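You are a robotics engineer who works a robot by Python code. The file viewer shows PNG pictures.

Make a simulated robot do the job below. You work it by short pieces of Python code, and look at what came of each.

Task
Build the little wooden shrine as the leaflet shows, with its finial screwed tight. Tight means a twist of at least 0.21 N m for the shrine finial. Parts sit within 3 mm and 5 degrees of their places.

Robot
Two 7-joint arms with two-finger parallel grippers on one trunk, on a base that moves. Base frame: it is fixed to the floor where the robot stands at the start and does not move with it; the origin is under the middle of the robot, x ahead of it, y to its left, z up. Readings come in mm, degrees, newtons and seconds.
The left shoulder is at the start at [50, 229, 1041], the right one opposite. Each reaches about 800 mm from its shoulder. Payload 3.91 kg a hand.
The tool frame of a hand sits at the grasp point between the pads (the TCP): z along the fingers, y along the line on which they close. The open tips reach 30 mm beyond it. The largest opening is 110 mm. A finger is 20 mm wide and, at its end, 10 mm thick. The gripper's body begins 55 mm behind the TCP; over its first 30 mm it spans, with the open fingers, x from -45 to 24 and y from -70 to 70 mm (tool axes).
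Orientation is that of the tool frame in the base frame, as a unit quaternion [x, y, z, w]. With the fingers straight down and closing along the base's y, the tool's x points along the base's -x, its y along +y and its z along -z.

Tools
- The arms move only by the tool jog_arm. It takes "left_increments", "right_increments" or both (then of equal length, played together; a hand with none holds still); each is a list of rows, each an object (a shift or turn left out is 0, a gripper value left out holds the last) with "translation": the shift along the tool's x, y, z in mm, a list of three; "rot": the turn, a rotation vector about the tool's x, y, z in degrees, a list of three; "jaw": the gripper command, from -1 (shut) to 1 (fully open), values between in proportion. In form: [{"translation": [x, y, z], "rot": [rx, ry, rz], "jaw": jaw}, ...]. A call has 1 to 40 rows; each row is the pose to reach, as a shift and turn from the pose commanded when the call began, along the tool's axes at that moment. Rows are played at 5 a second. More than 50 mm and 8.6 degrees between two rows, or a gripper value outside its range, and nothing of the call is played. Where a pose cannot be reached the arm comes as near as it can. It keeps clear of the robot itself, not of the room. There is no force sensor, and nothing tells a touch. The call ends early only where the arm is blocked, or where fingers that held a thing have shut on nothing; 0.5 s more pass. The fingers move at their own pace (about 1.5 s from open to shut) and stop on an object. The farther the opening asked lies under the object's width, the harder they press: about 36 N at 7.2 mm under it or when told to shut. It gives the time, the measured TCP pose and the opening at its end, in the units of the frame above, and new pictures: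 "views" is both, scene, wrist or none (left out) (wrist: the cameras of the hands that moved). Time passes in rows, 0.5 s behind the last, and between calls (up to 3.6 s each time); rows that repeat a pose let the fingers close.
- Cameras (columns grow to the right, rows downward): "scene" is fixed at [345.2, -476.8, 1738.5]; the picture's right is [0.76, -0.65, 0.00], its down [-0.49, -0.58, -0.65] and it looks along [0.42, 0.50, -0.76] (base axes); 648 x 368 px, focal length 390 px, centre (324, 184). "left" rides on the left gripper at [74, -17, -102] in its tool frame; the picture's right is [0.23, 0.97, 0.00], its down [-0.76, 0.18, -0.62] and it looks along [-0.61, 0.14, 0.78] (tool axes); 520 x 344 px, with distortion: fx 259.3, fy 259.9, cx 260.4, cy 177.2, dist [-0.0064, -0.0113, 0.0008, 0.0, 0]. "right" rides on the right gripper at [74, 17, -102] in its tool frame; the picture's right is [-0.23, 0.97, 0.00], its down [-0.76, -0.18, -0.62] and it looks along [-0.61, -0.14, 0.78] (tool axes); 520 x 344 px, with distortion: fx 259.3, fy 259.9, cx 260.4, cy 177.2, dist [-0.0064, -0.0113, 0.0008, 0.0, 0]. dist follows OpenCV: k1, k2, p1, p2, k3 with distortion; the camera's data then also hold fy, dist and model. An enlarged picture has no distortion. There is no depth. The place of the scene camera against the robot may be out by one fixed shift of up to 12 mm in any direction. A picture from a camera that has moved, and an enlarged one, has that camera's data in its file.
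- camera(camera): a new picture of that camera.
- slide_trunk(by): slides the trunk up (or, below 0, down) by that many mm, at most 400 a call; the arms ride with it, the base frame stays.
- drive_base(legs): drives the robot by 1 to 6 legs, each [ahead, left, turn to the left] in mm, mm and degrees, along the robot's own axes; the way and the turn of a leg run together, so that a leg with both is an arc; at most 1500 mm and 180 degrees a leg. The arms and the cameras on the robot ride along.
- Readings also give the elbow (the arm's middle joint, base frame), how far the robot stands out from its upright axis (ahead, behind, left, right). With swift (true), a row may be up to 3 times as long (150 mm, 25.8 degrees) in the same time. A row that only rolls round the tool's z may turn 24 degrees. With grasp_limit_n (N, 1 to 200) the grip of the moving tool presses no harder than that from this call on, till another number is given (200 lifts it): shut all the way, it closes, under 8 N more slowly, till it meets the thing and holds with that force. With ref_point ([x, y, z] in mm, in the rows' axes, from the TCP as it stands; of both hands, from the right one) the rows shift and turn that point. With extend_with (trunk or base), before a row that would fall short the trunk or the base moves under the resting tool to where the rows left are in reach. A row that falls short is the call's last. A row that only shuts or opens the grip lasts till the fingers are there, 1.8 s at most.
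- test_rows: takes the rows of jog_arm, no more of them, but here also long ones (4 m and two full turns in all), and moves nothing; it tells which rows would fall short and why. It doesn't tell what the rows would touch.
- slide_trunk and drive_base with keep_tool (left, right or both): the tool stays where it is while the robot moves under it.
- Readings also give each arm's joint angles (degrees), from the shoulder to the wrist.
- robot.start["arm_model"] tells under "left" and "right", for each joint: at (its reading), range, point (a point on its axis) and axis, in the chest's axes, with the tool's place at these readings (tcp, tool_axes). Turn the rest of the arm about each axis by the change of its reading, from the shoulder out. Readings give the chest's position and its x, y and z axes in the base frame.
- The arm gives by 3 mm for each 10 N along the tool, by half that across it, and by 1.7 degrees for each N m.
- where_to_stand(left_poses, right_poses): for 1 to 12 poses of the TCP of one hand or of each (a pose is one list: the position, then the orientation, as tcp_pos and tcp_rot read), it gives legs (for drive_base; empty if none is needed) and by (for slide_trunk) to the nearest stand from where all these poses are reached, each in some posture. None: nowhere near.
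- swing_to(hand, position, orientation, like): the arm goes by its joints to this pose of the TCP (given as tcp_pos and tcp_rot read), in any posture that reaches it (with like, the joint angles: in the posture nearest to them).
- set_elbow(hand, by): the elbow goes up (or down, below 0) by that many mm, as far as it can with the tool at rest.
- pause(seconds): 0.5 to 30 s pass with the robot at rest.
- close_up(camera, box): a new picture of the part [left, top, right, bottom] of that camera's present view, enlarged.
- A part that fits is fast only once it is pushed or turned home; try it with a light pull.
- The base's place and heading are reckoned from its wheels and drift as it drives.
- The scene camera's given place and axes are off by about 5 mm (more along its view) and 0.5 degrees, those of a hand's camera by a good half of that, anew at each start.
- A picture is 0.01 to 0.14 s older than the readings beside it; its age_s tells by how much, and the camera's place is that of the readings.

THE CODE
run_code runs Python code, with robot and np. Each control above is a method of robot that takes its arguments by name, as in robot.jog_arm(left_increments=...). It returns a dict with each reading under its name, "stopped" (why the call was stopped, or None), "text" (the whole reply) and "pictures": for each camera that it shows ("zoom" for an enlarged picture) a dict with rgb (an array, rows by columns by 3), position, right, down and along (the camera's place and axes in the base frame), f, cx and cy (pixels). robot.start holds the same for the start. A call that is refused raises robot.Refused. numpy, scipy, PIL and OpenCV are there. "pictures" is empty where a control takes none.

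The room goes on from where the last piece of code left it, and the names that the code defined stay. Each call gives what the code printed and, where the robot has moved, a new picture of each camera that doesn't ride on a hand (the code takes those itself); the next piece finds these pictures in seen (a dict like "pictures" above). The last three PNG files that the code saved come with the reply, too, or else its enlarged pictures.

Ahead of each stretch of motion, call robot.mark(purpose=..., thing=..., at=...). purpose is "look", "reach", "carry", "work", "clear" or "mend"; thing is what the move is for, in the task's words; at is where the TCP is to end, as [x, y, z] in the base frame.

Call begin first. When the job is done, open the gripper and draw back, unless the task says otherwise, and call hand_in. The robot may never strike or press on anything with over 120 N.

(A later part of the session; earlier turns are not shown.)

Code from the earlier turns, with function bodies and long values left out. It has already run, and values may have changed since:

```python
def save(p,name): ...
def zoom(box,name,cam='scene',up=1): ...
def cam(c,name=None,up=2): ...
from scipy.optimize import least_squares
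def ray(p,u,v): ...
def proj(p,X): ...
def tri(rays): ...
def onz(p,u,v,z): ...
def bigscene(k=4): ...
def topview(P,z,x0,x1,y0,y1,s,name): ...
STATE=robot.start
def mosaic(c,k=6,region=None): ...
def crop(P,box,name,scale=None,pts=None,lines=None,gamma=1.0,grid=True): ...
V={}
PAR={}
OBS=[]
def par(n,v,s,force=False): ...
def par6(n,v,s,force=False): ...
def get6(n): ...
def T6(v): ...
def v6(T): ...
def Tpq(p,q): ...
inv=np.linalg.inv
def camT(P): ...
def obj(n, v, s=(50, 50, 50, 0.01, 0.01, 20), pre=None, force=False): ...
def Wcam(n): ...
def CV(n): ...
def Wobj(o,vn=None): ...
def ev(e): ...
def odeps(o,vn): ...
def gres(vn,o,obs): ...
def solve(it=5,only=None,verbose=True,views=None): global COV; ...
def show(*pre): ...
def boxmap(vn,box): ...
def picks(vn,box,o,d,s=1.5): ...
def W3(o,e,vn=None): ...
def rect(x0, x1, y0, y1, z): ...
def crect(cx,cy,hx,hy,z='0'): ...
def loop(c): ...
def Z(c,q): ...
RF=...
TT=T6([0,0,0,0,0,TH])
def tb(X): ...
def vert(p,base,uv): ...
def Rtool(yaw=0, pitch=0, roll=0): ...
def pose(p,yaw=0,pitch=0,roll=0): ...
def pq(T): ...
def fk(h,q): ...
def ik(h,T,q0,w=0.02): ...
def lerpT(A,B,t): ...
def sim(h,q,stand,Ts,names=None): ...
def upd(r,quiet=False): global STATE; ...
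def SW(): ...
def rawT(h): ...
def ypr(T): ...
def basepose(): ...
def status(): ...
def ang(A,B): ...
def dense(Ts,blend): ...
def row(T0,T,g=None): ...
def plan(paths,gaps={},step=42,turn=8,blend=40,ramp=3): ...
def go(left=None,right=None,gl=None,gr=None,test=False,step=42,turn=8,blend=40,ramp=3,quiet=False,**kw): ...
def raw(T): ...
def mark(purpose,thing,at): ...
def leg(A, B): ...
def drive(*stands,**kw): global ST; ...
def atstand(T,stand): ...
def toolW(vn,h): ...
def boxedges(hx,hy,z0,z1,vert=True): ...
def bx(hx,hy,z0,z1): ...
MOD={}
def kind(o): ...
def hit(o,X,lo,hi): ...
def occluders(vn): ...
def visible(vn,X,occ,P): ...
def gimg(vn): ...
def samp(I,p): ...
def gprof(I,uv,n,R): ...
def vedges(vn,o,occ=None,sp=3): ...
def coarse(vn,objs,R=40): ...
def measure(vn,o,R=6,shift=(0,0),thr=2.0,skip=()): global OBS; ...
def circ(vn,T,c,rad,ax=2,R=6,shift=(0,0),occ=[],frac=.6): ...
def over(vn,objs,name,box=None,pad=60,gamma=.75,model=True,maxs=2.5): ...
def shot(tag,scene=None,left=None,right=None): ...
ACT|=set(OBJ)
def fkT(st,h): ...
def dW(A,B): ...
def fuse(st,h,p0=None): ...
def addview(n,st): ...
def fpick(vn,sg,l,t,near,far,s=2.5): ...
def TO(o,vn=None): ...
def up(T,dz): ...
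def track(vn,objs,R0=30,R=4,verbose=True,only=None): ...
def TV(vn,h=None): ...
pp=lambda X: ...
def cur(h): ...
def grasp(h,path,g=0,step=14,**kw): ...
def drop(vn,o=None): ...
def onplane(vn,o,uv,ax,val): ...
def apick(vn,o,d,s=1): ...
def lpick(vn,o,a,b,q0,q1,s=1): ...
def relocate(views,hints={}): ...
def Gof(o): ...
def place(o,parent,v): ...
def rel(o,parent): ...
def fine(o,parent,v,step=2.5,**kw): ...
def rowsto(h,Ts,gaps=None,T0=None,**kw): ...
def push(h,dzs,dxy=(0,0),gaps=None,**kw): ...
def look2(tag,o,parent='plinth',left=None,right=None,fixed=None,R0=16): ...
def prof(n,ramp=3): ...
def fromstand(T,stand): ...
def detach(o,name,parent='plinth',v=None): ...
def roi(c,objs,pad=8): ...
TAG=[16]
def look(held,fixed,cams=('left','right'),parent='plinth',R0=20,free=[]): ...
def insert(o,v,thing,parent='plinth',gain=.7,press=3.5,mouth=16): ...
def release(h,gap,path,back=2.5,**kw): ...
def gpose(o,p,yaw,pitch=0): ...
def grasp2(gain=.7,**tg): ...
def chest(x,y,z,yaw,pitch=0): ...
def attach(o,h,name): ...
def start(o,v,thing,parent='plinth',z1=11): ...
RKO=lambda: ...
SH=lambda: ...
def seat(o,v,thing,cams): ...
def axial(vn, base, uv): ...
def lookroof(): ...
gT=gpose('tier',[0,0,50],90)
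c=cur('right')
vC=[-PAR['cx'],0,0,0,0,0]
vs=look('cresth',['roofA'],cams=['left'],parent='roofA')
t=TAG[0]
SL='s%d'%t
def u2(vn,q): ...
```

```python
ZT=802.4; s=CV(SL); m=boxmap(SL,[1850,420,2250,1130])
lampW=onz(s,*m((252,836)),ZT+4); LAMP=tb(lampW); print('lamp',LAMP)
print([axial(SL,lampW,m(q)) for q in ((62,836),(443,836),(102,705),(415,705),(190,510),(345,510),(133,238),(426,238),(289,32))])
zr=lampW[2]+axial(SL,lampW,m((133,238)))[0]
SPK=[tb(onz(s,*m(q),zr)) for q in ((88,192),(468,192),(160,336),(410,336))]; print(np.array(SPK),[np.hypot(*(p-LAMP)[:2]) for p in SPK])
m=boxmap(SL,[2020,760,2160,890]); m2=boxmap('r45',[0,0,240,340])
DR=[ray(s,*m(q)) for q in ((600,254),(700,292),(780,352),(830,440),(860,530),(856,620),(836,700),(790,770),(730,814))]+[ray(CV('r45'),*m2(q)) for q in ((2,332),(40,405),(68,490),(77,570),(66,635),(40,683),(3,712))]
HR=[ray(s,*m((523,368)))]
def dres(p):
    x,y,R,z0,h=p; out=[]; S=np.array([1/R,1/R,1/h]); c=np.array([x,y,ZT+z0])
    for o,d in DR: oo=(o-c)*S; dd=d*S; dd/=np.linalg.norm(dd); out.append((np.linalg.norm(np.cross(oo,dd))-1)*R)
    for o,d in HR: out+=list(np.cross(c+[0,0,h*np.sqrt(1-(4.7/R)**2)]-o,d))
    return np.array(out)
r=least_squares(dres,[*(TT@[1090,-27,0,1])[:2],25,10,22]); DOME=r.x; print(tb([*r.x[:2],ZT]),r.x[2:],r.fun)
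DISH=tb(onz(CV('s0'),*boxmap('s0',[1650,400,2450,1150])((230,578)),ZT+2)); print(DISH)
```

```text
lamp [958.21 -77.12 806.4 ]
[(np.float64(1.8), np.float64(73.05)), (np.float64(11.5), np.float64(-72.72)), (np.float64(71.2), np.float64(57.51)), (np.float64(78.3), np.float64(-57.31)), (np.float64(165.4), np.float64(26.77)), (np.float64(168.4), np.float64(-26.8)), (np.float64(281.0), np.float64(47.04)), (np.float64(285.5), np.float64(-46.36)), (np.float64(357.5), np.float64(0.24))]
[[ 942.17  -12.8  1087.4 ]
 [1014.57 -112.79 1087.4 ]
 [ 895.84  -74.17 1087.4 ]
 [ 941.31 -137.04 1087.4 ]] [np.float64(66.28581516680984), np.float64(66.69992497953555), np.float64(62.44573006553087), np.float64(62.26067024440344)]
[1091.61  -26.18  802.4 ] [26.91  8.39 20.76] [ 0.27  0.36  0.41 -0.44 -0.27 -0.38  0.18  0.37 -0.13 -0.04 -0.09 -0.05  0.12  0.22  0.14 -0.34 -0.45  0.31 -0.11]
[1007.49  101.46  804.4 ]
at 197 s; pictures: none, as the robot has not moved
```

```python
def boxpts(lo,hi,n=6): return np.array([[x,y,z] for x in np.linspace(lo[0],hi[0],n) for y in np.linspace(lo[1],hi[1],2*n) for z in np.linspace(lo[2],hi[2],n)])
def handpts(h,gap=70):
    cy=-17 if h=='left' else 17
    P=[boxpts((-24,-70,-108),(24,70,-55)),boxpts((-45,-28,-110),(-24,28,-70),3),boxpts((58,cy-20,-124),(96,cy+20,-88),4),boxpts((30,cy-12,-135),(75,cy+12,-105),3)]
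    for s_ in(1,-1): P+=[boxpts((-10,s_*gap/2,5),(10,s_*(gap/2+10),28),3),boxpts((-12,s_*gap/2,-55),(12,s_*(gap/2+17),5),3)]
    P=np.vstack(P); R=np.zeros(len(P))
    t=np.linspace(0,2*np.pi,24); ring=np.array([[42*np.cos(a),42*np.sin(a),z] for a in t for z in(-110,-130,-150)])
    return np.vstack([P,ring,[[0,0,-190]]]),np.r_[R,np.zeros(len(ring)),55]
LP=np.array([(73,803),(73,810),(60,820),(40,840),(25,865),(45,868),(58,881),(20,900),(18,940),(27,965),(27,980),(16,1030),(20,1065),(47,1080),(65,1090),(15,1100),(15,1125),(2,1164)],float)
LP=np.vstack([np.linspace(a,b,8) for a,b in zip(LP,LP[1:])])
def clear(X,R):
    r=np.hypot(X[:,0]-LAMP[0],X[:,1]-LAMP[1]); d=np.sqrt(np.maximum(r[:,None]-LP[None,:,0],0)**2+(X[:,2:3]-LP[None,:,1])**2).min(1)
    A=np.array([866,802.]);B=np.array([1022,1064.]); q=X[:,[0,2]]-A; t=np.clip(q@(B-A)/((B-A)@(B-A)),0,1); dl=np.hypot(np.linalg.norm(q-t[:,None]*(B-A),axis=1),np.maximum(np.maximum(198-X[:,1],X[:,1]-625),0))
    dd=np.hypot(np.maximum(np.hypot(X[:,0]-DISH[0],X[:,1]-DISH[1])-58,0),np.maximum(X[:,2]-818,0))
    ds=np.hypot(np.maximum(np.hypot(X[:,0]-843,X[:,1]-7)-16,0),np.maximum(X[:,2]-905,0))
    sh=np.minimum(np.linalg.norm(np.maximum(np.abs(X-[725,513,900])-[90,120,98],0),axis=1),np.linalg.norm(np.maximum(np.abs(X-[700,513,1030])-[60,80,45],0),axis=1))
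    return np.array([(v-R).min() for v in (d,1160-X[:,0],dl,dd,ds,sh)])
DC=tb([DOME[0],DOME[1],ZT])
def domegrasp(yaw,pitch,C=None):
    T=pose([0,0,0],yaw,pitch); R=T[:3,:3]; C=DC if C is None else C
    xo=5*np.sin(np.radians(pitch))/np.sin(np.radians(45)); xo=np.clip(xo,-4,4)
    low=min((R@[x,0,28.5])[2] for x in(-10,10)); T[2,3]=C[2]+2.0-low
    zt=((C[2]+9-T[2,3])-R[2,0]*xo)/R[2,2]; T[:2,3]=C[:2]-(R@[xo,0,zt])[:2]; return T
HP,HRad=handpts('left')
for pitch in (-45,-30,-15,0,10,20,30,40,50):
    out=[]
    for yaw in range(-180,180,5):
        T=domegrasp(yaw,pitch); c=clear(HP@T[:3,:3].T+T[:3,3],HRad); out.append((c.min(),yaw,c,T[:3,3]-190*T[:3,2]))
    out.sort(key=lambda o:-o[0])
    for o in out[:2]: print(pitch,o[1],o[2].round(),o[3].round())
```

```text
-45 115 [ 20.  20.  50.  31. 128. 301.] [1029.  109.  966.]
-45 120 [ 16.  23.  51.  31. 120. 299.] [1017.  103.  966.]
-30 120 [ 14.  16.  88.  55. 131. 343.] [1040.   64.  999.]
-30 115 [ 18.  12.  86.  55. 135. 345.] [1048.   68.  999.]
-15 -140 [ 17.  16. 192.  45. 148. 432.] [1051.  -61. 1018.]
-15 -135 [ 16.  16. 195.  45. 148. 433.] [1054.  -64. 1018.]
0 -25 [ 25.  13. 183.  64. 133. 422.] [1092.  -26. 1023.]
0 -20 [ 30.  13. 183.  60. 135. 427.] [1092.  -26. 1023.]
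10 -20 [ 18.  31. 163.  59. 116. 411.] [1058.  -14. 1021.]
10 -15 [ 16.  33. 166.  55. 118. 418.] [1057.  -17. 1021.]
20 55 [ 12.  12. 209.  47. 146. 439.] [1051.  -84. 1013.]
20 -55 [ 11.  12. 119.  66. 136. 364.] [1051.   32. 1013.]
30 -60 [ 14.  16.  88.  44. 131. 343.] [1040.   64.  999.]
30 -65 [ 18.  12.  86.  44. 135. 345.] [1048.   68.  999.]
40 -65 [ 19.  17.  61.  20. 129. 314.] [1035.   96.  978.]
40 -60 [ 15.  23.  62.  20. 123. 313.] [1024.   91.  978.]
50 85 [  2.   2. 255.  61. 173. 466.] [1077. -188.  953.]
50 80 [  0.   7. 253.  58. 168. 464.] [1063. -186.  953.]
at 197 s; pictures: none, as the robot has not moved
```

```python
detach('cresth','crestA',parent='roofA',v=vC)
c=cur('left'); parkL=pose([605,665,1165],-90,20)
mark('clear','crest',parkL)
release('left',24,[up(c,70),parkL],blend=25)
vs=look(None,['tier','plinth','railB'],cams=['right']); d=dW(cur('right'),gT); print(d)
over(vs[0],['tier','plinth','railB'],'b.png')
assert np.abs(d[:2]).max()<4
mark('reach','stepped tier',gT)
grasp2(right=gT)
vs=look(None,['tier'],cams=['right'])
attach('tier','right','tierh')
over(vs[0],['tier'],'a.png'); print([round(ob['rad'],2) for ob in OBS if ob['o']=='tier' and 'rad' in ob]); show('t3x t3y t3h t2h')
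cam('left','c.png');
```

```text
left [ 604.23  666.41 1165.1 ] ypr [-90.11  19.85  -0.18] gap 24.1 q [93.8, 67.8, -67.3, 106.3, 117.6, -104.7, -56.7]
right [732.73 304.79 881.29] ypr [87.68  0.22  0.14] gap 78.1 q [75.7, 31.0, -95.7, 101.3, 75.3, -79.5, -1.7]
t 200.2 base [297.83 292.93  13.76] chest z 1199.2 out [485.0, 295.0, 576.0, 431.0]
 miss [-0.77  1.41  0.1   0.15  0.18 -0.11]
r59 mount diff [-0.15  0.01  0.12  0.04 -0.09  0.01]
r59 shift [-4.  0.] {'tier': 13, 'plinth': 0, 'railB': 0}
r59/tier 0.5(13)
[-0.68  0.22 28.26  0.3   0.12  0.06]
b.png box [864, -44, 2063, 1119]
{'right': (array([-0.78,  0.58, -0.2 , -0.23, -0.04,  0.18]), 55.5)}
r60 mount diff [ 0.03 -0.03 -0.18  0.03 -0.03  0.07]
r60 shift [ 8. -4.] {'tier': 11}
r60/tier 0.5(11)
tierh [   0.12    0.08   50.22 -179.81   -0.1   -89.89]
a.png box [776, -35, 2137, 1254]
[np.float64(4.48), np.float64(4.5), np.float64(4.71), np.float64(4.7), np.float64(5.1), np.float64(4.85), np.float64(4.79), np.float64(4.7), np.float64(4.7)]
t3x=27.70(0.00) t3y=27.72(0.00) t3h=32.60(0.00) t2h=18.40(0.00)
at 202 s; pictures: scene, b.png, a.png, c.png
```

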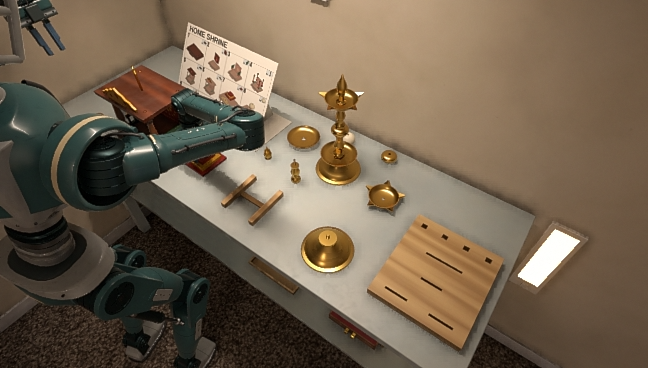

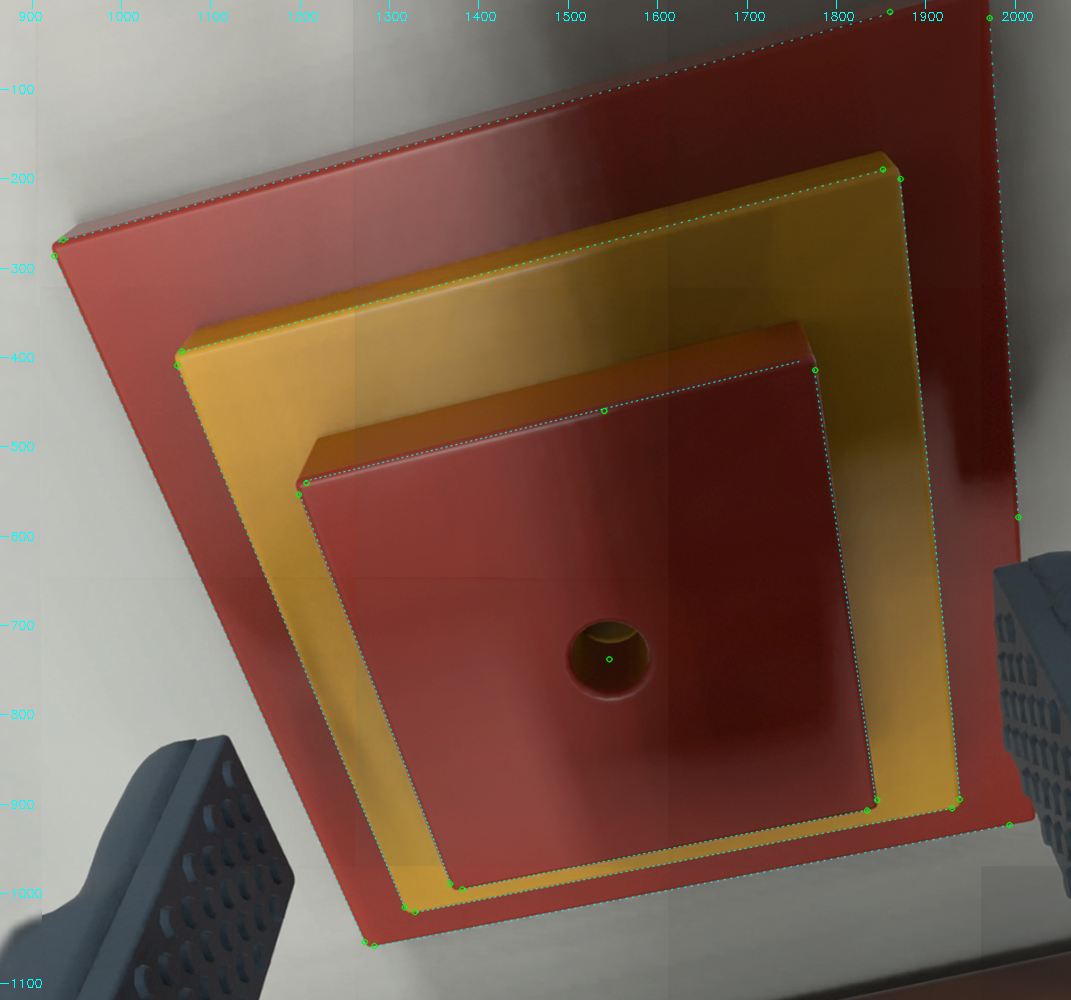

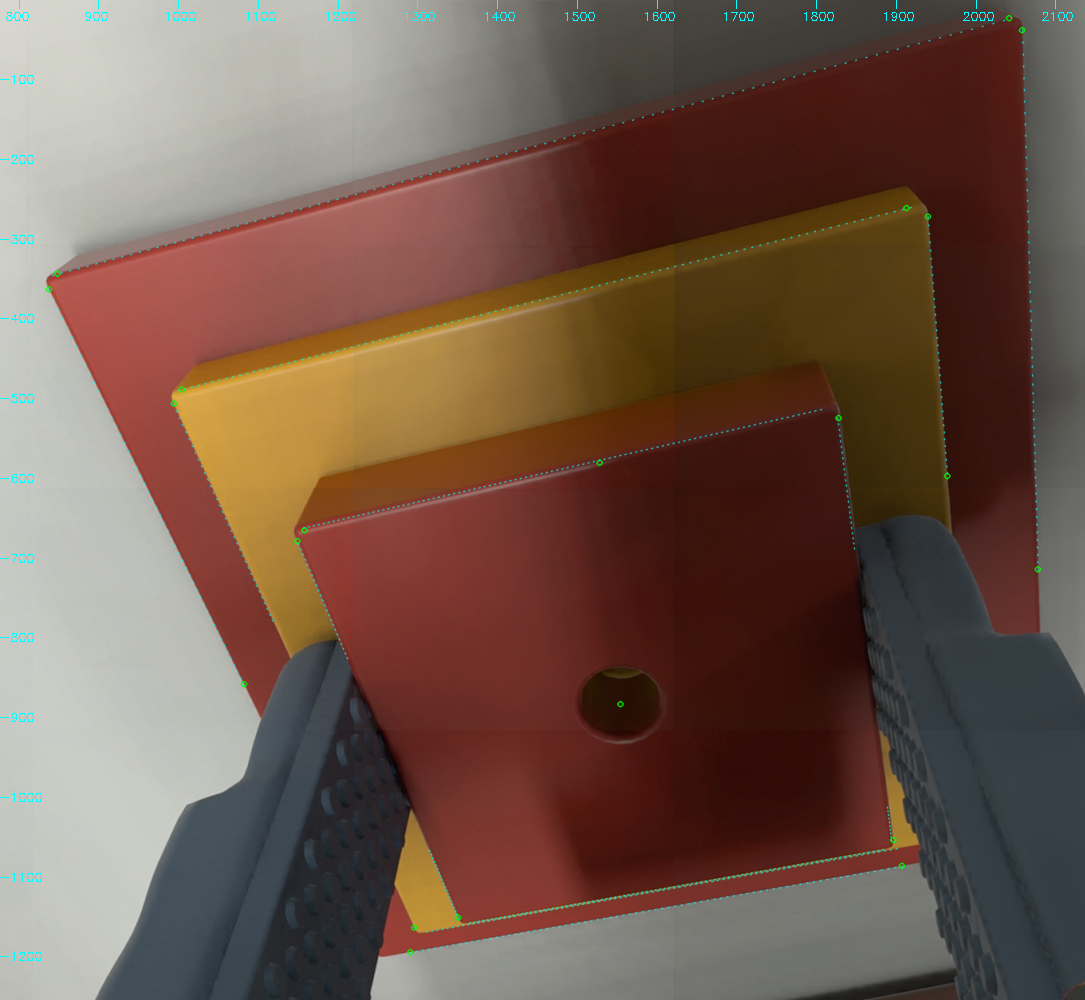

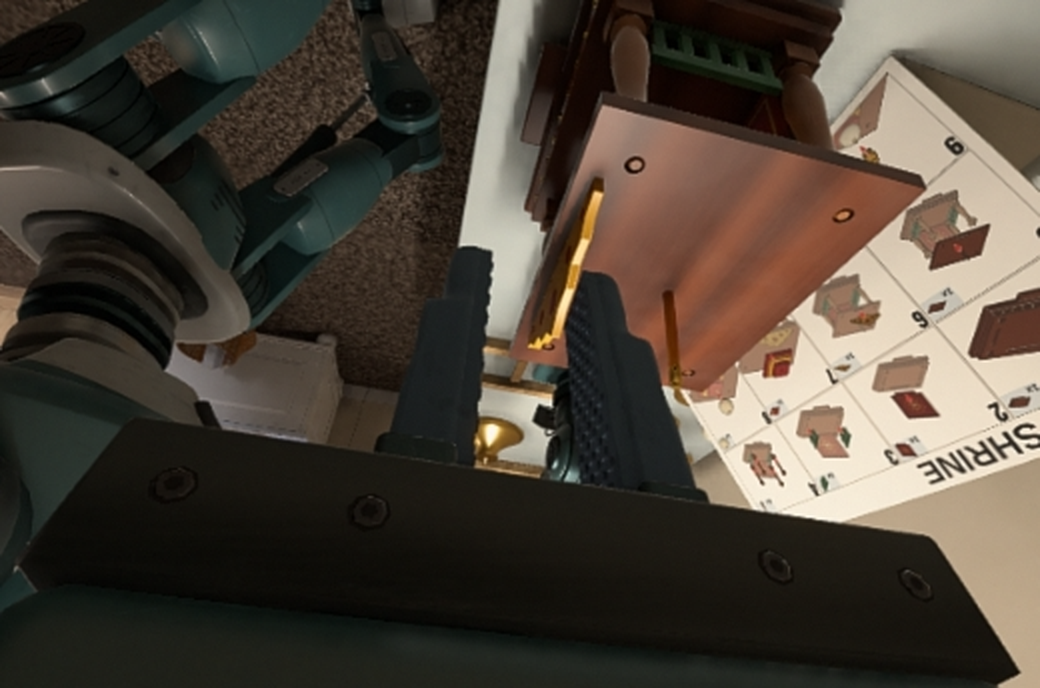

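```python
mark('carry','stepped tier',place('tierh','roofA',[0]*6))
c=cur('right')
path=[up(c,300),place('tierh','roofA',[0,-5,104,0,0,0]),place('tierh','roofA',[0,0,81,0,0,0])]
go(right=path,step=38,blend=[65,18],ramp=4,test=True)
go(right=path,step=38,blend=[65,18],ramp=4)
TOP=lambda:[o for o in ('roofA','crestA','tierA','plinth','railA') if o in ACT]
vs=look('tierh',TOP(),parent='roofA',free=['crestA'])
for vn,n in zip(vs,'ab'): over(vn,TOP()+['tierh'],n+'.png')
```

```text
19 rows: every row is in reach
left [ 604.38  665.94 1164.85] ypr [-90.05  20.13  -0.18] gap 24.1 q [93.6, 67.9, -67.3, 106.3, 117.8, -104.5, -56.8]
right [ 726.73  511.01 1130.06] ypr [89.92  0.06 -0.06] gap 55.5 q [103.5, -8.2, -85.8, 60.0, 100.5, -98.5, -6.8]
t 206.5 base [297.83 292.93  13.76] chest z 1199.6 out [528.0, 295.0, 576.0, 295.0]
 miss right [ 1.61 -1.93  0.03] [ 0.25  0.04 -0.32]
l61 mount diff [-0.22 -0.06  0.19  0.04 -0.    0.09]
r61 mount diff [ 0.07  0.16 -0.05 -0.02  0.01 -0.04]
l61 shift [ 0. -2.] {'roofA': 9, 'crestA': 25, 'plinth': 6, 'railA': 5}
r61 shift [-4. -6.] {'roofA': 3, 'crestA': 21, 'plinth': 0, 'railA': 0}
l61/roofA 2.0(9); l61/crestA 0.5(25); l61/plinth 2.2(6); l61/railA 0.9(5); r61/roofA 1.9(3); r61/crestA 0.7(21); l61/tierh 0.5(5); r61/tierh 0.4(11)
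rel tierh [ 1.48 -1.52 80.78  0.17  0.03 -0.25]  in hand [ 0.01  0.04 -0.07 -0.11 -0.06 -0.02]
o_crestA [-77.98  -0.56  -0.59   0.07   0.32  -0.22] +- [0.09 0.23 0.18 0.15 0.15 0.06]
a.png box [1469, -44, 2857, 1402]
b.png box [659, -37, 2322, 1254]
at 207 s; pictures: scene, a.png, b.png
```

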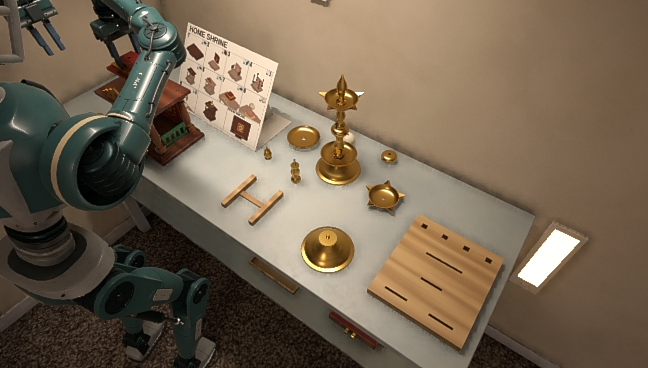

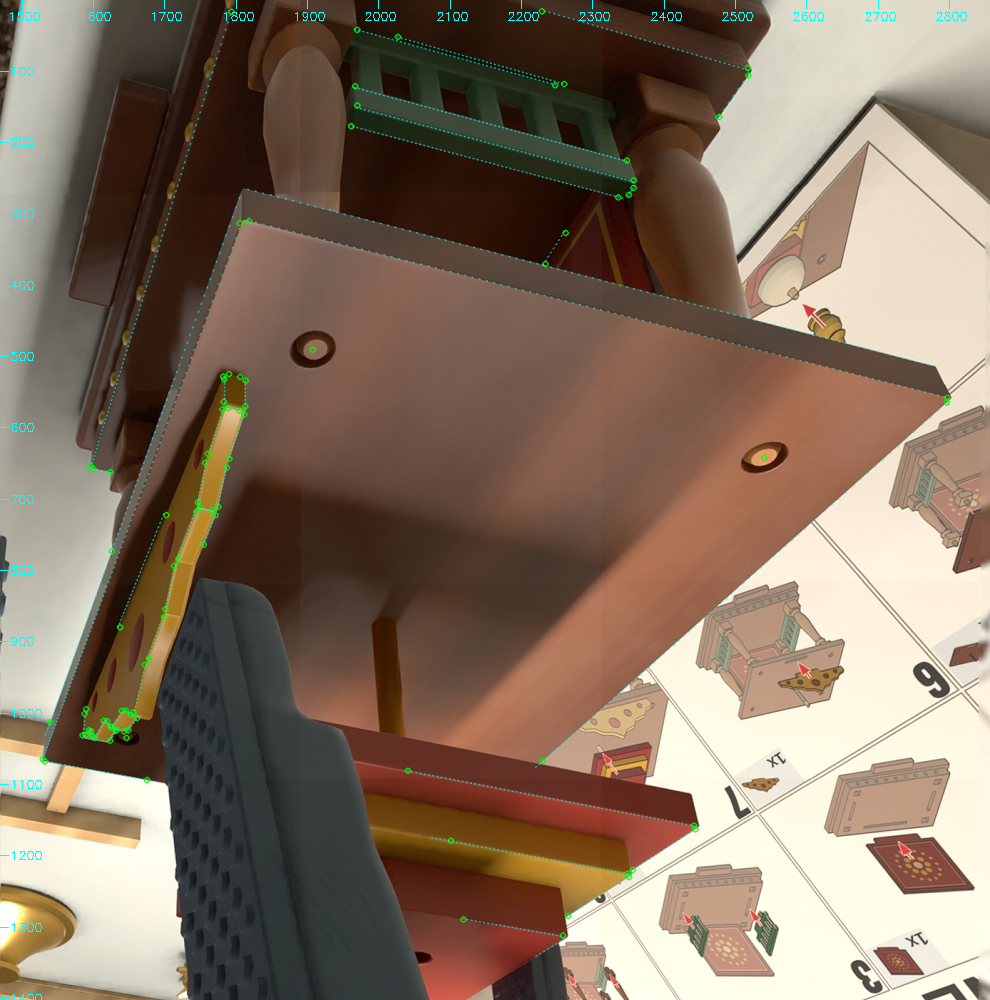

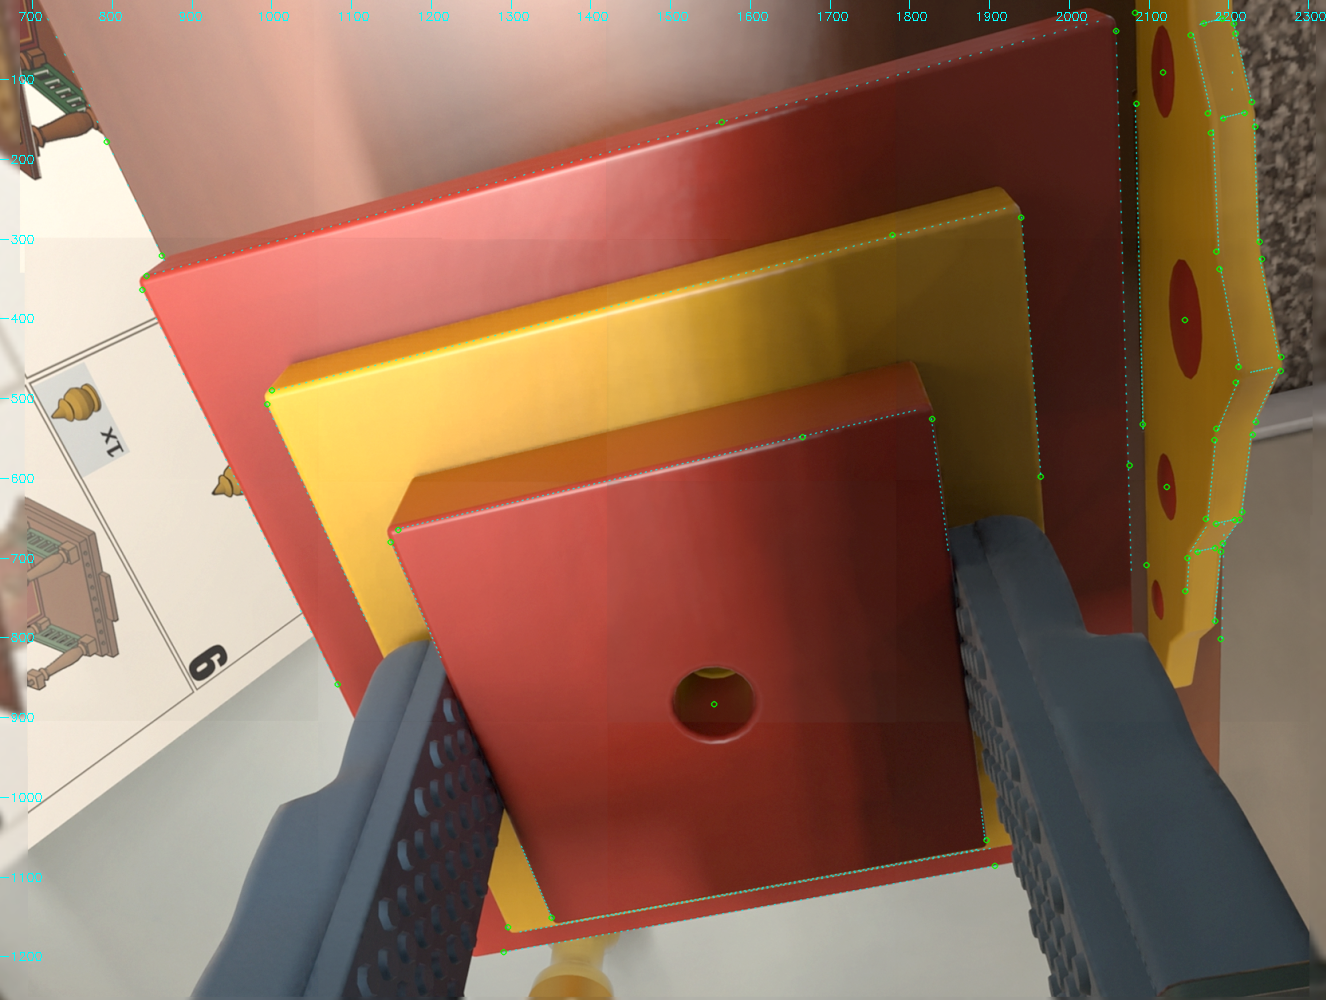

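```python
start('tierh',[0]*6,'stepped tier',parent='roofA',z1=70.5)
vs=look('tierh',TOP(),parent='roofA')
r_=rel('tierh','roofA')
if r_[2]<72.5 and np.hypot(*r_[:2])<1.2:
    zs=[68,64,57,48,38,28,19,11,5.5,2,0,-1.8]
    rowsto('right',[place('tierh','roofA',[r_[0]*.6,r_[1]*.6,z,r_[3]*.5,r_[4]*.5,r_[5]*.3]) for z in zs])
    vs=look('tierh',TOP(),parent='roofA')
for vn,n in zip(vs,'ab'): over(vn,TOP()+['tierh'],n+'.png')
```

```text
miss right [-1.14  0.84  0.24  0.11 -0.04 -0.23] gap 55.5 t 207.9
l62 mount diff [-0.21 -0.08  0.26  0.06 -0.01  0.08]
r62 mount diff [ 0.06 -0.19 -0.05  0.01  0.03 -0.03]
l62 shift [ 0. -2.] {'roofA': 9, 'crestA': 23, 'plinth': 6, 'railA': 5}
r62 shift [10.  2.] {'roofA': 3, 'crestA': 21, 'plinth': 0, 'railA': 0}
l62/roofA 2.0(9); l62/crestA 0.6(23); l62/plinth 3.7(6); l62/railA 1.0(5); r62/roofA 1.5(3); r62/crestA 0.7(21); l62/tierh 0.7(5); r62/tierh 0.4(11)
rel tierh [ 0.39  0.18 70.25  0.14 -0.03 -0.25]  in hand [ 0.01  0.05 -0.07 -0.1  -0.07 -0.03]
 miss right [-0.29  0.36  3.67 -0.03 -0.08  0.22] gap 55.5 t 210.5
l63 mount diff [-0.24 -0.05  0.22  0.03 -0.03  0.08]
r63 mount diff [ 0.01 -0.05  0.05 -0.02  0.05 -0.05]
l63 shift [ 0. -2.] {'roofA': 10, 'crestA': 23, 'plinth': 6, 'railA': 5}
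r63 shift [14.  6.] {'roofA': 3, 'crestA': 20, 'plinth': 0, 'railA': 0}
l63/roofA 1.8(10); l63/crestA 0.7(23); l63/plinth 2.1(6); l63/railA 0.9(5); r63/roofA 2.3(3); r63/crestA 0.6(20); l63/tierh 0.7(10); r63/tierh 0.4(10)
rel tierh [ 0.78  0.19  1.13 -0.02 -0.05  0.21]  in hand [ 0.01  0.07 -0.08 -0.1  -0.01 -0.04]
a.png box [1469, -44, 2858, 1232]
b.png box [236, -44, 2702, 1253]
at 211 s; pictures: scene, a.png, b.png
```

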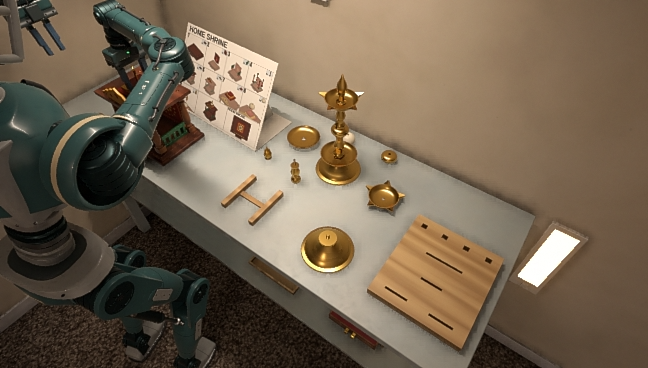

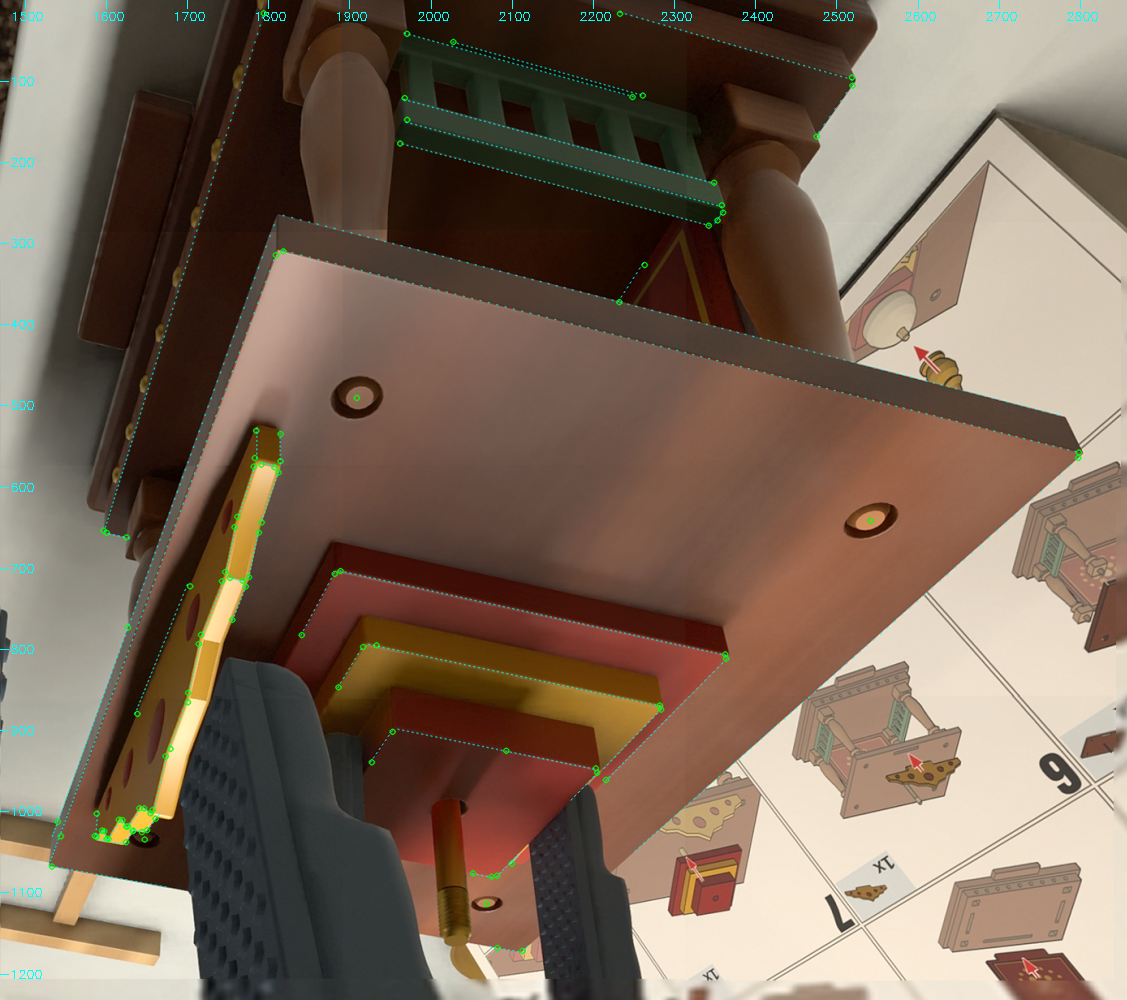

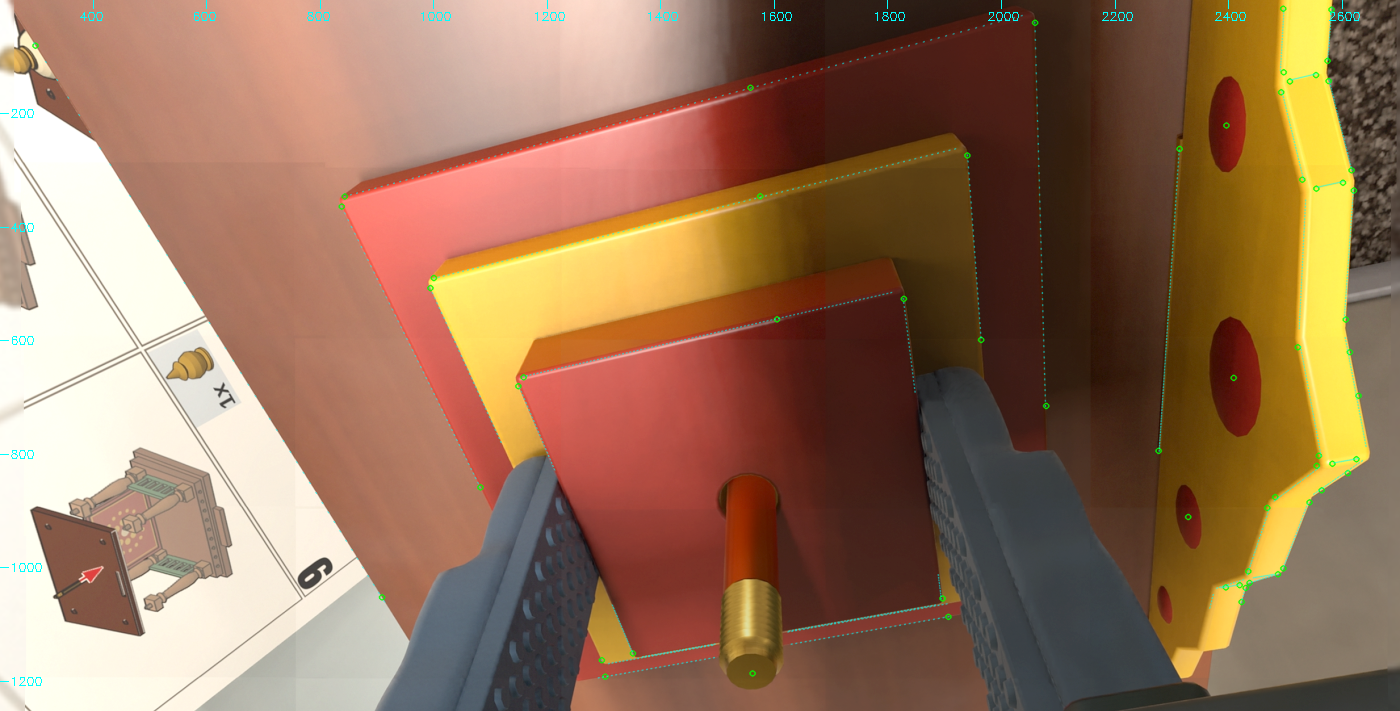

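```python
ZT=801.6; DC[2]=ZT
HP,HRad=handpts('right',70)
def hclear(T): return clear(HP@T[:3,:3].T+T[:3,3],HRad)
for pitch in (36,40,44):
    for yaw in (-67,-64,-61): print(pitch,yaw,hclear(domegrasp(yaw,pitch)).round())
gD=domegrasp(-64,40); print(gD[:3,3])
def back(T,d,dz=0): T=T.copy(); T[:3,3]-=d*T[:3,2]; T[2,3]+=dz; return T
def armclear(h,q,stand):
    C=T6([stand[0],stand[1],stand[3],0,0,stand[2]]); p=fk(h,q)[1]@C[:3,:3].T+C[:3,3]
    X=np.vstack([np.linspace(p[1],p[3],8),np.linspace(p[3],p[5],10)]); R=np.r_[np.full(6,50),65,65,65,60,np.full(8,42)]; return clear(X,R),p[3]
def simpath(h,q,stand,Ts,blend=40,every=5):
    C=T6([stand[0],stand[1],stand[3],0,0,stand[2]]); q=np.array(q,float); D=dense(Ts,blend)
    for i,T in enumerate(D):
        q,e=ik(h,inv(C)@T,q)
        if i%every==0 or i==len(D)-1:
            ac,el=armclear(h,q,stand); print(T[:3,3].round(),'e%.1f'%e,q.round(),'hand',hclear(T).round(),'arm',ac[[0,2,5]].round(),'el',el.round())
    return q
midR=pose([790,210,1110],0,22)
q=simpath('right',STATE['right_joint angles'],(*basepose(),1200),[cur('right'),up(cur('right'),80),midR],every=10)
DS=(318,225,50); ql=np.array(STATE['left_joint angles']); b0=basepose()
for t in np.linspace(0,1,9):
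    st=b0*(1-t)+np.array(DS)*t; C=T6([st[0],st[1],1200,0,0,st[2]]); q,e=ik('right',inv(C)@midR,q); ql,el=ik('left',inv(C)@cur('left'),ql)
print('after drive',q.round(),e,ql.round(),el)
q=simpath('right',q,(*DS,1200),[midR,pose([960,90,1010],-50,36),back(gD,70,10),gD])
```

```text
36 -67 [ 20.  13.  71.  29. 134. 327.]
36 -64 [ 17.  16.  71.  29. 130. 326.]
36 -61 [ 15.  19.  72.  29. 127. 325.]
40 -67 [ 20.  16.  61.  20. 132. 315.]
40 -64 [ 18.  18.  61.  20. 128. 314.]
40 -61 [ 15.  22.  62.  20. 124. 313.]
44 -67 [ 21.  18.  53.  10. 131. 304.]
44 -64 [ 19.  21.  52.  10. 127. 303.]
44 -61 [ 16.  23.  53.  10. 122. 302.]
[1086.08  -14.84  831.86]
[ 726.  513. 1050.] e0.0 [ 96.  -8. -91.  63.  96. -91.  -6.] hand [482. 364. 194. 457. 471.   0.] arm [304. 303. 122.] el [ 679.  216. 1233.]
[ 726.  513. 1091.] e0.0 [100.  -9. -88.  61.  99. -95.  -6.] hand [488. 364. 215. 476. 493.   0.] arm [316. 326. 156.] el [ 675.  218. 1253.]
[ 734.  474. 1128.] e0.0 [104.   0. -87.  72. 100. -95.   7.] hand [466. 355. 226. 462. 480.  23.] arm [289. 330. 193.] el [ 689.  172. 1274.]
[ 790.  210. 1110.] e0.0 [106.  49. -92. 117.  82. -91.  81.] hand [218. 350. 195. 309. 231. 161.] arm [226. 334. 265.] el [ 657.  -83. 1259.]
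after drive [ 113.   91.  -90.  142.   87. -109.   97.] 3.3454891279327237 [  98.   14.  -74.   57.  108. -110.  -90.] 0.004014713470488067
[ 790.  210. 1110.] e3.3 [ 114.   91.  -90.  142.   87. -109.   97.] hand [218. 350. 195. 309. 231. 161.] arm [103. 311. 265.] el [ 772.  -73. 1206.]
[ 860.  160. 1069.] e0.0 [ 107.   98.  -97.  135.   68. -107.  102.] hand [148. 264.  99. 242. 164. 184.] arm [112. 256. 246.] el [ 749. -100. 1191.]
[ 931.  111. 1027.] e0.0 [ 101.   98. -103.  121.   57. -103.  111.] hand [ 99. 182.  52. 180. 120. 177.] arm [107. 167. 243.] el [ 749. -100. 1191.]
[ 959.   91. 1008.] e0.0 [  99.   96. -106.  114.   54. -101.  115.] hand [ 83. 151.  33. 161. 112. 188.] arm [ 99. 127. 240.] el [ 755.  -93. 1192.]
[985.  75. 983.] e0.0 [  97.   94. -109.  106.   53.  -96.  117.] hand [ 78. 124.  24. 136. 111. 208.] arm [ 84.  88. 242.] el [ 763.  -85. 1193.]
[1013.   58.  953.] e0.0 [  94.   90. -112.   96.   54.  -90.  119.] hand [ 64.  95.   5. 106. 114. 237.] arm [ 65.  50. 250.] el [ 774.  -70. 1194.]
[1041.   41.  923.] e0.0 [  91.   85. -115.   85.   56.  -83.  120.] hand [ 43.  66.   9.  82. 114. 253.] arm [ 48.  22. 266.] el [ 789.  -49. 1192.]
[1062.   24.  894.] e0.0 [  86.   81. -117.   75.   59.  -76.  120.] hand [ 38.  43.  10.  68. 122. 271.] arm [ 37.  23. 284.] el [ 800.  -28. 1187.]
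[1076.    6.  864.] e0.0 [  81.   77. -119.   66.   62.  -69.  120.] hand [ 35.  29.  32.  52. 126. 292.] arm [ 28.  45. 304.] el [ 808.  -12. 1177.]
[1081.   -5.  848.] e0.0 [  78.   75. -120.   62.   64.  -65.  119.] hand [ 26.  23.  46.  36. 126. 303.] arm [ 25.  59. 309.] el [ 811.   -4. 1171.]
[1086.  -15.  832.] e0.0 [  75.   73. -120.   57.   67.  -61.  118.] hand [ 18.  18.  61.  20. 128. 314.] arm [ 25.  73. 309.] el [ 813.    5. 1162.]
at 211 s; pictures: none, as the robot has not moved
```

```python
X,e=tri([ray(CV('r45'),*u2('r45',(78,518))),ray(CV('s0'),557*3,126*3)]); print('leaflet top',tb(X),e)
midR=pose([850,200,1120],0,22); DS=(318,305,48)
q=simpath('right',STATE['right_joint angles'],(*basepose(),1200),[cur('right'),up(cur('right'),80),midR],every=10)
ql=np.array(STATE['left_joint angles'])
for t in np.linspace(0,1,9):
    st=b0*(1-t)+np.array(DS)*t; C=T6([st[0],st[1],1200,0,0,st[2]]); q,e=ik('right',inv(C)@midR,q); ql,el=ik('left',inv(C)@cur('left'),ql)
print('after drive',q.round(),e,ql.round(),el)
w1=pose([1005,62,1005],-35,32); w2=back(gD,22,62)
q=simpath('right',q,(*DS,1200),[midR,w1,w2,gD],blend=[50,20])
RC=TO('roofA')[:3,3]
for yw in (-30,0):
    print('place yaw',yw); pD=domegrasp(yw,40,RC+[0,0,34])
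    q2=simpath('right',q,(*DS,1200),[w2,w1,pose([870,170,1110],-30,35),up(pD,70),pD],blend=[40,80,20],every=10)
```

```text
leaflet top [1014.53  193.06 1065.31] [0.87 0.87]
[ 726.  513. 1050.] e0.0 [ 96.  -8. -91.  63.  96. -91.  -6.] hand [482. 364. 194. 457. 471.   0.] arm [304. 303. 122.] el [ 679.  216. 1233.]
[ 726.  513. 1091.] e0.0 [100.  -9. -88.  61.  99. -95.  -6.] hand [488. 364. 215. 476. 493.   0.] arm [316. 326. 156.] el [ 675.  218. 1253.]
[ 741.  476. 1129.] e0.0 [104.  -1. -87.  69. 100. -96.   5.] hand [464. 349. 221. 461. 482.  24.] arm [292. 331. 194.] el [ 688.  176. 1274.]
[ 850.  200. 1120.] e0.0 [105.  47. -92. 104.  82. -89.  70.] hand [182. 290. 148. 293. 228. 178.] arm [220. 294. 280.] el [ 662.  -75. 1259.]
after drive [ 113.  107.  -86.  134.   82. -107.   70.] 0.0012121218710050526 [  97.   17.  -73.   76.  112. -105.  -72.] 0.0017435462354879533
[ 850.  200. 1120.] e0.0 [ 113.  107.  -86.  134.   82. -107.   70.] hand [182. 290. 148. 293. 228. 178.] arm [144. 292. 249.] el [ 701.  -63. 1173.]
[ 911.  146. 1075.] e0.0 [108. 113. -93. 126.  67. -98.  70.] hand [111. 218.  64. 232. 170. 214.] arm [158. 223. 249.] el [ 677.  -78. 1167.]
[ 972.   91. 1029.] e0.0 [ 105.  112. -101.  113.   57.  -88.   76.] hand [ 47. 147.  52. 182. 141. 225.] arm [123. 154. 249.] el [ 679.  -77. 1171.]
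[1004.   63. 1002.] e0.0 [ 104.  109. -106.  104.   53.  -83.   82.] hand [ 33. 111.  45. 155. 140. 239.] arm [ 94. 117. 249.] el [ 692.  -70. 1175.]
[1032.   38.  970.] e0.0 [ 102.  103. -113.   93.   51.  -79.   91.] hand [ 37.  79.  40. 124. 132. 262.] arm [ 67.  79. 249.] el [ 716.  -53. 1181.]
[1051.   23.  947.] e0.0 [ 101.   98. -117.   85.   52.  -76.   98.] hand [ 50.  59.  34. 109. 128. 286.] arm [ 54.  57. 249.] el [ 737.  -35. 1186.]
[1069.    7.  925.] e0.0 [  97.   91. -122.   74.   56.  -72.  105.] hand [ 39.  38.  34. 104. 132. 296.] arm [ 47.  47. 249.] el [ 761.   -9. 1191.]
[1078.   -1.  909.] e0.0 [  94.   87. -125.   68.   59.  -68.  108.] hand [ 37.  28.  36.  98. 135. 302.] arm [ 45.  49. 249.] el [ 774.    8. 1191.]
[1081.   -5.  891.] e0.0 [  91.   84. -127.   64.   62.  -65.  110.] hand [ 33.  23.  40.  79. 134. 306.] arm [ 44.  53. 249.] el [ 783.   21. 1189.]
[1084.  -10.  861.] e0.0 [  85.   80. -129.   59.   67.  -58.  111.] hand [ 33.  21.  50.  49. 129. 309.] arm [ 47.  63. 249.] el [ 793.   39. 1181.]
[1086.  -15.  832.] e0.0 [  77.   75. -130.   52.   73.  -52.  112.] hand [ 18.  18.  61.  20. 128. 314.] arm [ 54.  67. 249.] el [ 802.   59. 1167.]
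place yaw -30
[1080.   -2.  911.] e0.0 [  91.   86. -121.   67.   59.  -69.  108.] hand [ 39.  25.  36.  98. 138. 305.] arm [ 45.  49. 249.] el [ 776.   10. 1190.]
[1027.   43.  977.] e0.0 [  98.  104. -108.   96.   52.  -79.   90.] hand [ 34.  85.  44. 130. 135. 257.] arm [ 73.  87. 249.] el [ 711.  -57. 1186.]
[ 978.   83. 1026.] e0.0 [ 100.  110. -100.  112.   54.  -88.   84.] hand [ 46. 137.  47. 179. 139. 221.] arm [121. 144. 249.] el [ 684.  -75. 1181.]
[ 923.  127. 1068.] e0.0 [ 102.  110.  -94.  126.   57. -101.   90.] hand [ 99. 193.  59. 223. 159. 190.] arm [155. 207. 249.] el [ 686.  -74. 1180.]
[ 837.  243. 1115.] e0.0 [   5.  106.    5.  138.   79. -106.  123.] hand [230. 279. 138. 308. 254. 108.] arm [187. 306. 193.] el [ 751.   -1. 1289.]
[ 722.  501. 1132.] e39.4 [ -64.  145.   79.  116.   92. -112.  151.] hand [512. 393. 246. 493. 490.  29.] arm [312. 267. 177.] el [ 802.  259. 1313.]
[ 714.  519. 1113.] e54.6 [ -64.  145.   77.  116.   91. -106.  152.] hand [532. 401. 243. 497. 501.  10.] arm [312. 266. 165.] el [ 803.  259. 1312.]
[ 714.  519. 1063.] e60.2 [-64. 145.  69. 119.  89. -97. 154.] hand [533. 401. 218. 471. 484.   0.] arm [310. 264. 123.] el [ 804.  259. 1310.]
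place yaw 0
[1080.   -2.  911.] e0.0 [  91.   86. -121.   67.   59.  -69.  108.] hand [ 39.  25.  36.  98. 138. 305.] arm [ 45.  49. 249.] el [ 776.   10. 1190.]
[1027.   43.  977.] e0.0 [  98.  104. -108.   96.   52.  -79.   90.] hand [ 34.  85.  44. 130. 135. 257.] arm [ 73.  87. 249.] el [ 711.  -57. 1186.]
[ 978.   83. 1026.] e0.0 [ 100.  110. -100.  112.   54.  -88.   84.] hand [ 46. 137.  47. 179. 139. 221.] arm [121. 144. 249.] el [ 684.  -75. 1181.]
[ 923.  127. 1068.] e0.0 [ 102.  110.  -94.  126.   57. -101.   90.] hand [ 99. 193.  59. 223. 159. 190.] arm [155. 207. 249.] el [ 686.  -74. 1180.]
[ 837.  243. 1115.] e0.1 [  20.   95.   -5.  141.   72. -113.  113.] hand [228. 283. 142. 306. 252. 118.] arm [139. 296. 201.] el [ 757.  -11. 1232.]
[ 721.  495. 1132.] e10.1 [ -64.  145.   80.  124.   82. -108.  132.] hand [503. 412. 263. 481. 483.  29.] arm [312. 267. 167.] el [ 802.  259. 1313.]
[ 713.  513. 1113.] e23.4 [ -64.  145.   77.  125.   79. -102.  132.] hand [522. 422. 261. 485. 494.  10.] arm [312. 266. 153.] el [ 803.  259. 1312.]
[ 713.  513. 1063.] e30.7 [-64. 145.  68. 127.  75. -94. 136.] hand [518. 422. 236. 458. 478.   0.] arm [310. 263. 109.] el [ 804.  259. 1309.]
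at 211 s; pictures: none, as the robot has not moved
```

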